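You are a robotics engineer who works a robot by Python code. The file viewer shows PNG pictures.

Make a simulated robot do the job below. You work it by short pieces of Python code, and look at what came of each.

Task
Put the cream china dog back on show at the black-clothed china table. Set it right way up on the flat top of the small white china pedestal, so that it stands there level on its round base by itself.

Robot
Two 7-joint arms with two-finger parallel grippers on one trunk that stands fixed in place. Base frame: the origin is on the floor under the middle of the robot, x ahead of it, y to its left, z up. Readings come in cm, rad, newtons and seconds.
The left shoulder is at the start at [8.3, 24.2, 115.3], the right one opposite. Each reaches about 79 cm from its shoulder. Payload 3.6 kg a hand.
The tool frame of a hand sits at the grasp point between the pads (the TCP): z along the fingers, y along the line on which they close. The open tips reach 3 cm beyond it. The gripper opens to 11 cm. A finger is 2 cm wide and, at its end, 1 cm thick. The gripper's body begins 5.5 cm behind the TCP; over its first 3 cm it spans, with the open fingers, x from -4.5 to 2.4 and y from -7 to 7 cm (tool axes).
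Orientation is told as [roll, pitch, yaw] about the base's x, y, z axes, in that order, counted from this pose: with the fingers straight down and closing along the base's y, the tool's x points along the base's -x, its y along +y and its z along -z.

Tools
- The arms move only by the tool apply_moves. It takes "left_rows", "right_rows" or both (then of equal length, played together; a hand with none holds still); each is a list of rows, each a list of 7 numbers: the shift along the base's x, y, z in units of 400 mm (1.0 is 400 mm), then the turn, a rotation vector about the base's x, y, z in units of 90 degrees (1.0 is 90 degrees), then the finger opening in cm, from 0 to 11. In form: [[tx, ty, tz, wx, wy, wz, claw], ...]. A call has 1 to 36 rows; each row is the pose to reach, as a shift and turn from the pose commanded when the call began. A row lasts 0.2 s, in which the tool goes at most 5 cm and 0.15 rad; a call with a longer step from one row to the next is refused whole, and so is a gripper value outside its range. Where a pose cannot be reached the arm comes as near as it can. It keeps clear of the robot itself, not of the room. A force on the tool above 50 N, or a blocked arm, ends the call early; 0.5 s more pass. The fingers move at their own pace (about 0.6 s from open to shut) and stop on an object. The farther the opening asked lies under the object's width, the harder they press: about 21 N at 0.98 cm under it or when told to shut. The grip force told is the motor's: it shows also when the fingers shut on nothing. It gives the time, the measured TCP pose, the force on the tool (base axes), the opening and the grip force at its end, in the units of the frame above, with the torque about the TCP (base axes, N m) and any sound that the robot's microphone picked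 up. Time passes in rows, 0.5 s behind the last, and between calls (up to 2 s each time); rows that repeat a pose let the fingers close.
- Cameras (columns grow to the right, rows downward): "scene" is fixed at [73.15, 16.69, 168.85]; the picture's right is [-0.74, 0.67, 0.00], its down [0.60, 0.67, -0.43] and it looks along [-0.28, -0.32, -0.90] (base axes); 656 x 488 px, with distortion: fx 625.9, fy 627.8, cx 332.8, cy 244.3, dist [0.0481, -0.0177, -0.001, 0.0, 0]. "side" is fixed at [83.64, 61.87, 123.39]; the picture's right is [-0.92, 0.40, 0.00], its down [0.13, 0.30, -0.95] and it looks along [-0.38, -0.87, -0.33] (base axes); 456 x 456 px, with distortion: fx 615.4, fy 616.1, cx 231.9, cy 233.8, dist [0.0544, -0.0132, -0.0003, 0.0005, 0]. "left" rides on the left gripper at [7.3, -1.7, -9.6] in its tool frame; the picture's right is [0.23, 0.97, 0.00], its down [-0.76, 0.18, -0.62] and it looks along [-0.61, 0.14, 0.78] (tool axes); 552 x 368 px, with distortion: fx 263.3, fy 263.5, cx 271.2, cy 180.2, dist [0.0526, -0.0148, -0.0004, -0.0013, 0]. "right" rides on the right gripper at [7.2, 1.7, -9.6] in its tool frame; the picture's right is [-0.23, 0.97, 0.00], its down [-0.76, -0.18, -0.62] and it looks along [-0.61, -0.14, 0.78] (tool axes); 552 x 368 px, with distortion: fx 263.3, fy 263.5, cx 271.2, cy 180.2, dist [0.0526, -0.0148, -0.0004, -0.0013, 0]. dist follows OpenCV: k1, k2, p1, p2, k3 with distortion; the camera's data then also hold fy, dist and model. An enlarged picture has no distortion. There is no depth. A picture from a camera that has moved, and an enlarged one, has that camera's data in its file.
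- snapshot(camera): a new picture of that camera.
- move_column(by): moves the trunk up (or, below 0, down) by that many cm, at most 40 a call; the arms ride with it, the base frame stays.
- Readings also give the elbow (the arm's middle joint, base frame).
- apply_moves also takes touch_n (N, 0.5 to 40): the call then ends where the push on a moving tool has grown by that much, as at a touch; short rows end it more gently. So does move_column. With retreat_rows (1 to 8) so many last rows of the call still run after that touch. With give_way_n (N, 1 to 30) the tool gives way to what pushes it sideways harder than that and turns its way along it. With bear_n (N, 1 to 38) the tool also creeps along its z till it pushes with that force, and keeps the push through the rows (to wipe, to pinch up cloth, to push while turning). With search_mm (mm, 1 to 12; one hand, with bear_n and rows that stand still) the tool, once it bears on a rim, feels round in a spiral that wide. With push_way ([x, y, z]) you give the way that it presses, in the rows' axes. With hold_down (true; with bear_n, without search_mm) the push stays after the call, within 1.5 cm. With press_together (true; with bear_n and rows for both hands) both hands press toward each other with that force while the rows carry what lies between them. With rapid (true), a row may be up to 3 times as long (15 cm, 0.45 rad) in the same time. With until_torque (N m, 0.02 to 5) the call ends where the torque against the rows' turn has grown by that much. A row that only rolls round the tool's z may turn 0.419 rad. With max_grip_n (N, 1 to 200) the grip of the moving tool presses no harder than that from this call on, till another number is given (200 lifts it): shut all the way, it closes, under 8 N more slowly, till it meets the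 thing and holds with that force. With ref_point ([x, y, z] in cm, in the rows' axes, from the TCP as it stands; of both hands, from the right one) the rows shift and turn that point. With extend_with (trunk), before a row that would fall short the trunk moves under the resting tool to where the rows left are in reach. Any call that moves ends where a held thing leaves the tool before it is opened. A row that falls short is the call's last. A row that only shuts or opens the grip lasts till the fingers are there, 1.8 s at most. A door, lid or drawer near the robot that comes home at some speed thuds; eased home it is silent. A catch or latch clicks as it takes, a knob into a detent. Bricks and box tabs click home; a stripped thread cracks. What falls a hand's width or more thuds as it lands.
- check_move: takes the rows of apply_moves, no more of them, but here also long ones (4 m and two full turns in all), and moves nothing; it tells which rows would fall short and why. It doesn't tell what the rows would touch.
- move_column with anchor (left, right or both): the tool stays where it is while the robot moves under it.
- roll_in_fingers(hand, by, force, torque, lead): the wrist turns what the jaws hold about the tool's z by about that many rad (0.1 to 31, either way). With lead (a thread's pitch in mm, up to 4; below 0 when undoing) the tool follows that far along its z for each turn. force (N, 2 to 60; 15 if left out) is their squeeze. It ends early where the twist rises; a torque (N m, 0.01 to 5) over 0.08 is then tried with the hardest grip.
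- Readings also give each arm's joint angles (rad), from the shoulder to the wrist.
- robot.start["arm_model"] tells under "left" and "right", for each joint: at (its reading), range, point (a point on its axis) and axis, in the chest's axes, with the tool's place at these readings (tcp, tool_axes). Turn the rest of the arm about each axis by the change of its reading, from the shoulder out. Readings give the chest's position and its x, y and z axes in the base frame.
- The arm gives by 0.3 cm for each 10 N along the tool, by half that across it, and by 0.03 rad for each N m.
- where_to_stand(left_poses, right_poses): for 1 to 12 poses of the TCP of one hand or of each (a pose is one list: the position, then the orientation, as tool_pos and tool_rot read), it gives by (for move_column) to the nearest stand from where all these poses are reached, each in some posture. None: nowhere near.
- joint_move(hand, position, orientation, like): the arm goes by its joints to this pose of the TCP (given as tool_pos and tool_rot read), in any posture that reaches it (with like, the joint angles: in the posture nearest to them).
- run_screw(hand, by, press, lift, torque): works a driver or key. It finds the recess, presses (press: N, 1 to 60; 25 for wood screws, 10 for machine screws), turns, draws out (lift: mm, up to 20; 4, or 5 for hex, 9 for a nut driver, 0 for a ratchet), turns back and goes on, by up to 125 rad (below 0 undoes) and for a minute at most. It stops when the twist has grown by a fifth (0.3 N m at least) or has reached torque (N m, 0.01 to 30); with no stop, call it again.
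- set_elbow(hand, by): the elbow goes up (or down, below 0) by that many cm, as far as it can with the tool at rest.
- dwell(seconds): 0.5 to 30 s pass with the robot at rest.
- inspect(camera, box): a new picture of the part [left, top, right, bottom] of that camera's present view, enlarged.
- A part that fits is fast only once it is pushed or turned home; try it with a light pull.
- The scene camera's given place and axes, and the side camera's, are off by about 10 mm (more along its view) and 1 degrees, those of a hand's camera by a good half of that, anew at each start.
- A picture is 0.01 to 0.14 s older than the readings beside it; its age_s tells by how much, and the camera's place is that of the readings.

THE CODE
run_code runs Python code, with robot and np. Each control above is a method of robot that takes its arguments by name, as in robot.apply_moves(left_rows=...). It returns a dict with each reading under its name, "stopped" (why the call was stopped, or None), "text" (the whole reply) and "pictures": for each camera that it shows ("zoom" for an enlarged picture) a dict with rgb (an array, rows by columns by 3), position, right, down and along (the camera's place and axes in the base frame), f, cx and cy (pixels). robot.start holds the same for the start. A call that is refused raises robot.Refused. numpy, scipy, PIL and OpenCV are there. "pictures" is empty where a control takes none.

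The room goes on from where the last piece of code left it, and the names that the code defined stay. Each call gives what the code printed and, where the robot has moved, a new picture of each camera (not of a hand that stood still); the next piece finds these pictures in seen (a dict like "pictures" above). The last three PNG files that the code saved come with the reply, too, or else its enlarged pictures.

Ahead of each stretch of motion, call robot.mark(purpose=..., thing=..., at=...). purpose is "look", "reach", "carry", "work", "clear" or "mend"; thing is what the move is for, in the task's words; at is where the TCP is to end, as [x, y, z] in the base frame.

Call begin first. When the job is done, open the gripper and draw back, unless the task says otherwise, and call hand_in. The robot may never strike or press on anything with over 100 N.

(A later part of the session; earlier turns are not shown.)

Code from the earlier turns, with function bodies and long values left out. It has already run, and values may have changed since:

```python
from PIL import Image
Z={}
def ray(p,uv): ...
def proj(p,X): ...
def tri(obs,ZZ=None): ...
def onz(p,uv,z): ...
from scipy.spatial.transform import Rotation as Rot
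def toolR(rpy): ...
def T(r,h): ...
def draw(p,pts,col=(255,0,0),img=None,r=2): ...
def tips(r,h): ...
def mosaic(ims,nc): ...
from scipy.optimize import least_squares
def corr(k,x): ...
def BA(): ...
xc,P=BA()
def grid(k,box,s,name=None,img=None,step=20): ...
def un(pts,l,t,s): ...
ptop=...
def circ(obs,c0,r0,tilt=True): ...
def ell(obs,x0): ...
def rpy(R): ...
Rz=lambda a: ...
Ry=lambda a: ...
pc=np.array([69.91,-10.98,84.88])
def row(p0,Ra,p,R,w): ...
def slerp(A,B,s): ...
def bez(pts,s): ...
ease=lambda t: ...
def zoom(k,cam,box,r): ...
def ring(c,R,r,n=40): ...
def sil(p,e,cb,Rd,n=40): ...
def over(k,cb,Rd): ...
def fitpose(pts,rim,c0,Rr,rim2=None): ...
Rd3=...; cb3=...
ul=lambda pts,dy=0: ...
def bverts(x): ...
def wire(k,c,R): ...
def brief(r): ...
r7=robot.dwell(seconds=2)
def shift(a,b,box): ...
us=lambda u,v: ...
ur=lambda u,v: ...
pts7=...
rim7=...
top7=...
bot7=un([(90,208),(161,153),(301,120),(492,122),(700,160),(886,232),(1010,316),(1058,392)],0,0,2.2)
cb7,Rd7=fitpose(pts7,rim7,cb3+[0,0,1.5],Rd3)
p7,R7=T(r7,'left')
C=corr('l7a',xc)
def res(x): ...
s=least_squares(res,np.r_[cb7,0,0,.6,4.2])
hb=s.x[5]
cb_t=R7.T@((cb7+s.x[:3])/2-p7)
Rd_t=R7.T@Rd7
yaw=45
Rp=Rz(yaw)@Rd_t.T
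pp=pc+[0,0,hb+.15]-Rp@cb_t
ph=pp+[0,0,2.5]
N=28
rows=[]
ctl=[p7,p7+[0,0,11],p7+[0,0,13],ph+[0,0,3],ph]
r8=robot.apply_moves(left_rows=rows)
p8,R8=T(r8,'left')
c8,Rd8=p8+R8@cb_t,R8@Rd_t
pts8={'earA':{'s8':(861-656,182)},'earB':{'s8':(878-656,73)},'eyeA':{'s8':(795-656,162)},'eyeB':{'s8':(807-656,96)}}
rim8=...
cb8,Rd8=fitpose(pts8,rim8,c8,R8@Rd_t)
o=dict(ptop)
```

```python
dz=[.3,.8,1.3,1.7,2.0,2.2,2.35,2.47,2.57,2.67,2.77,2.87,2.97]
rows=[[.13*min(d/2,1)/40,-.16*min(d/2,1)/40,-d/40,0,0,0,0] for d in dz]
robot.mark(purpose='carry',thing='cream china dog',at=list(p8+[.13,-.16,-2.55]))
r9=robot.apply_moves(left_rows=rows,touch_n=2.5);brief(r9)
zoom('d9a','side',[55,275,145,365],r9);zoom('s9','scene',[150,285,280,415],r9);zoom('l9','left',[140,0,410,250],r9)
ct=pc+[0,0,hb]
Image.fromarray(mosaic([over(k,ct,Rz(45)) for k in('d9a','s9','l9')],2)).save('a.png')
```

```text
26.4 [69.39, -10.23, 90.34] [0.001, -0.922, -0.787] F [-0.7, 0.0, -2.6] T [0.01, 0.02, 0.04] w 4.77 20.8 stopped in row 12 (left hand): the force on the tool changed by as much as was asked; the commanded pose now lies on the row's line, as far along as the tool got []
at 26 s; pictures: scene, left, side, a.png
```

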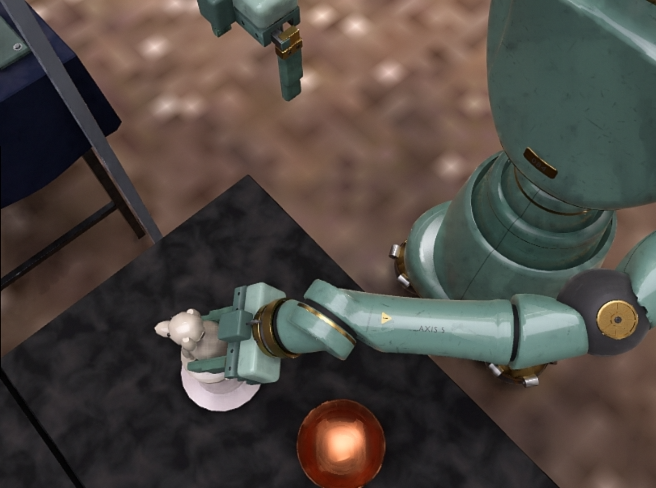

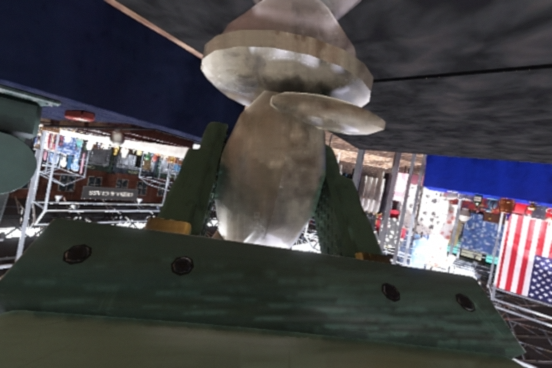

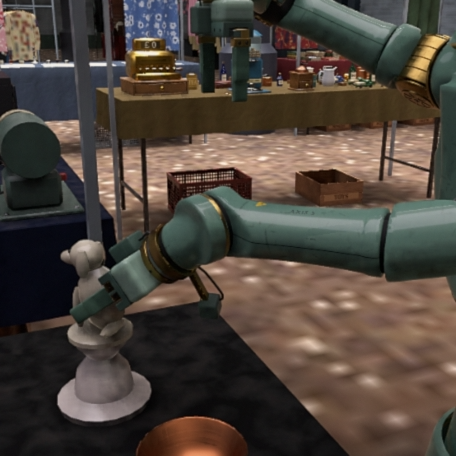

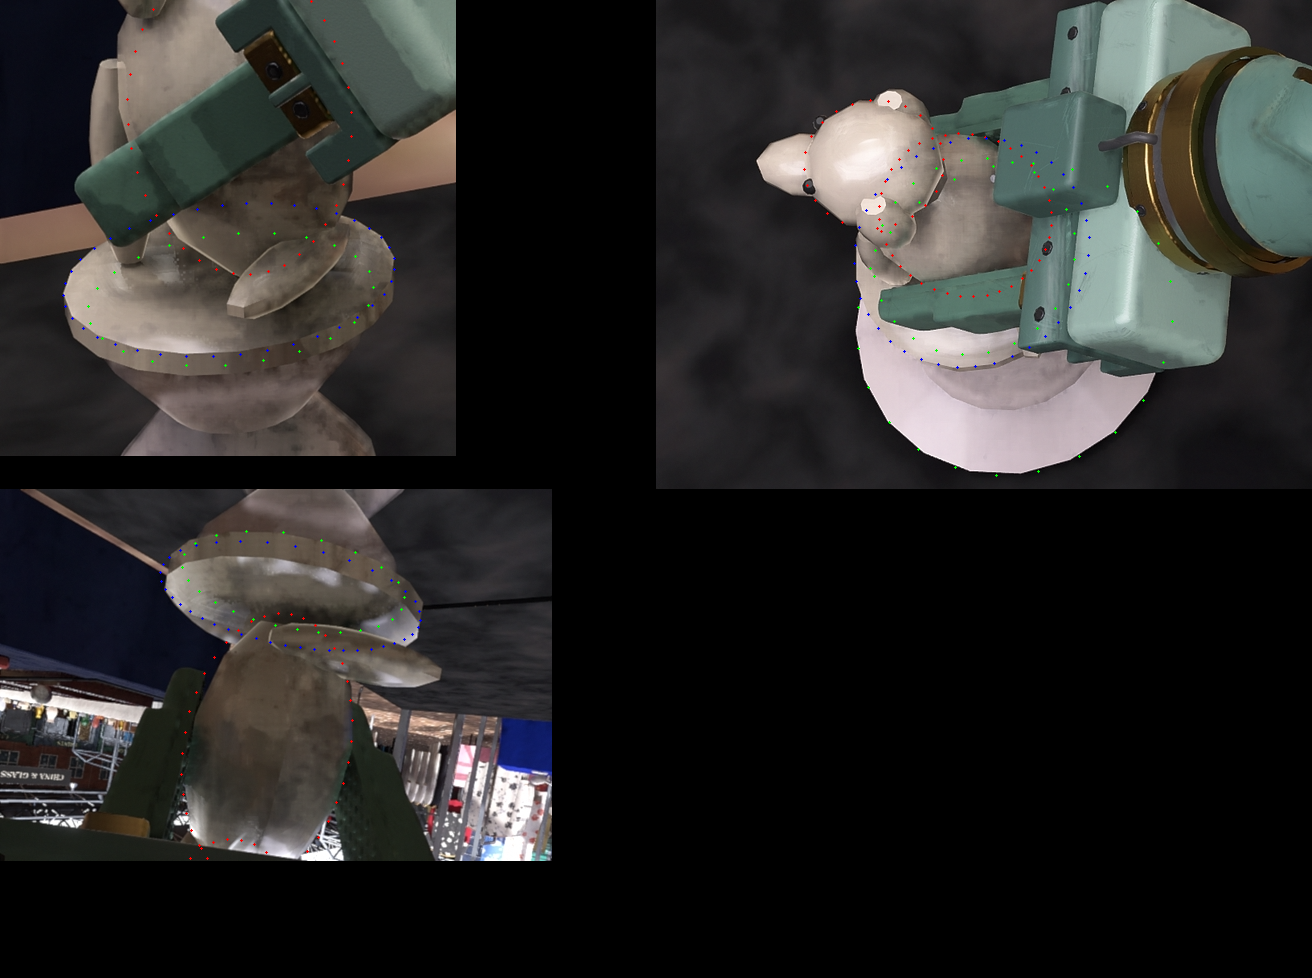

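```python
p9,R9=T(r9,'left')
d0=np.array([0,-.05,-.11]);back=-11*R9[:,2]+[0,0,2]
robot.mark(purpose='clear',thing='cream china dog',at=list(p9+d0+back))
r10=robot.apply_moves(left_rows=[list(d0/40)+[0,0,0,0],list(d0/40)+[0,0,0,8.5]]);brief(r10)
if r10['left_width']>8 and not r10['stopped']:
    N=8
    rows=[list(bez([[0,0,0],-7*R9[:,2],back],ease(i/N))/40)+[0,0,0,8.5] for i in range(1,N+1)]
    r11=robot.apply_moves(left_rows=rows);print(r11['text'])
    zoom('d11','side',[20,230,190,430],r11);zoom('s11','scene',[150,285,280,415],r11);zoom('d11a','side',[55,275,145,365],r11);zoom('r11','right',[320,92,460,225],r11)
    Image.fromarray(mosaic([Z['d11']['rgb']]+[over(k,ct,Rz(45)) for k in('s11','d11a','r11')],2)).save('a.png')
```

```text
27.2 [69.44, -10.31, 90.27] [-0.001, -0.928, -0.788] F [-0.1, -0.6, -0.4] T [0.01, -0.01, 0.01] w 8.48 0.1 None []
time_s: 29.3
left_tool_pos: [63.38, -4.12, 98.84]
left_tool_rot: [-0.001, -0.93, -0.788]
left_force: [0.2, -0.2, 0.2]
left_wrist_torque: [0.0, 0.0, -0.03]
left_width: 8.48
left_grasp_force: 0.0
left_joint angles: [1.386, 0.302, -1.22, 1.506, 1.157, -1.045, 0.684]
left_elbow: [36.97, 31.0, 105.74]
right_tool_pos: [46.93, -24.6, 115.86]
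right_tool_rot: [-0.001, 0.001, 0.001]
right_force: [0.9, -0.3, -0.5]
right_wrist_torque: [-0.01, -0.03, -0.02]
right_width: 11.01
right_grasp_force: 0.0
right_joint angles: [2.309, 0.829, -1.696, 1.735, 2.803, -2.251, 1.737]
right_elbow: [27.86, -45.4, 127.52]
left joints allow a turn about the tool's z of: [5.76, -2.793]
trunk travel left (down, up): [-27.0, 49.3]
chest position: [6.51, -0.06, 115.67]
chest axes: [[0.9844, 0.0, -0.1762], [0.0, 1.0, 0.0001], [0.1762, -0.0001, 0.9844]]
at 29 s; pictures: scene, left, side, a.png
```

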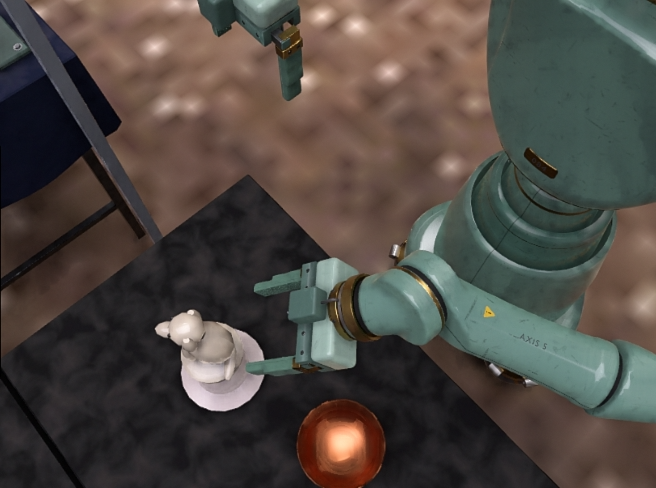

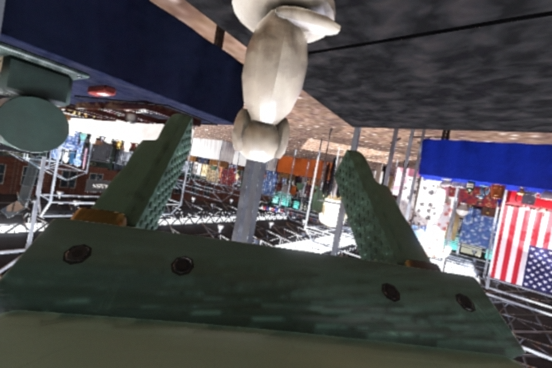

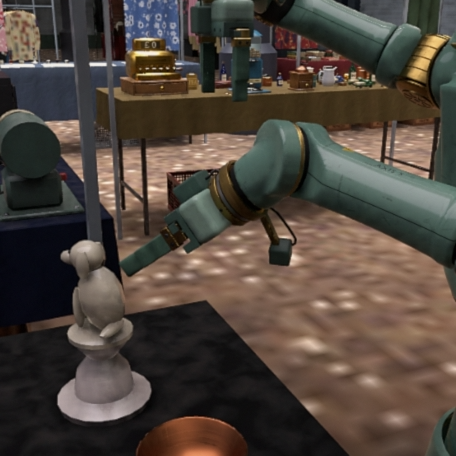

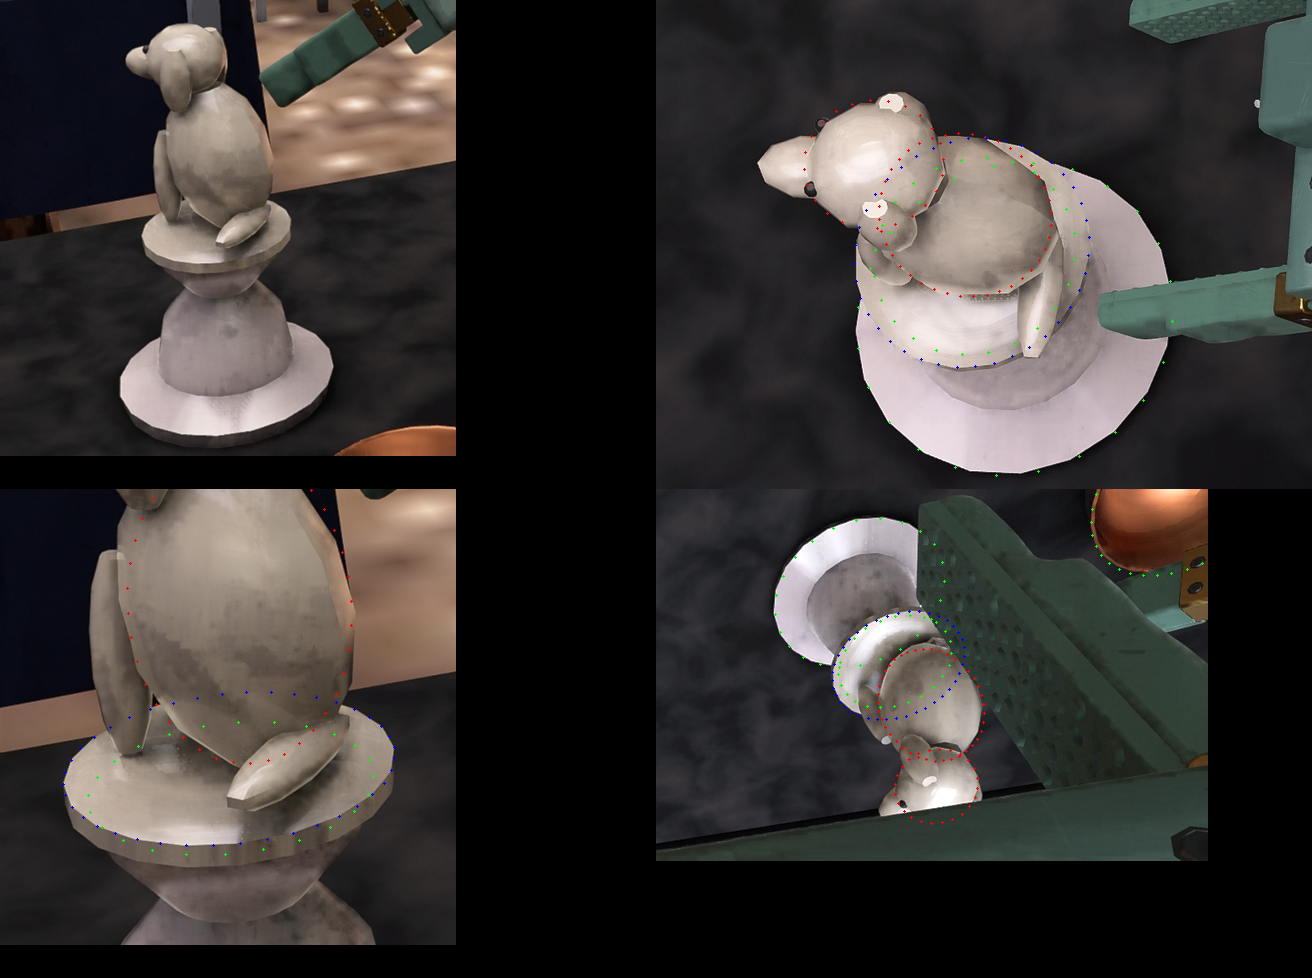

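Request:
hand_in()

```text
Handed in.
```

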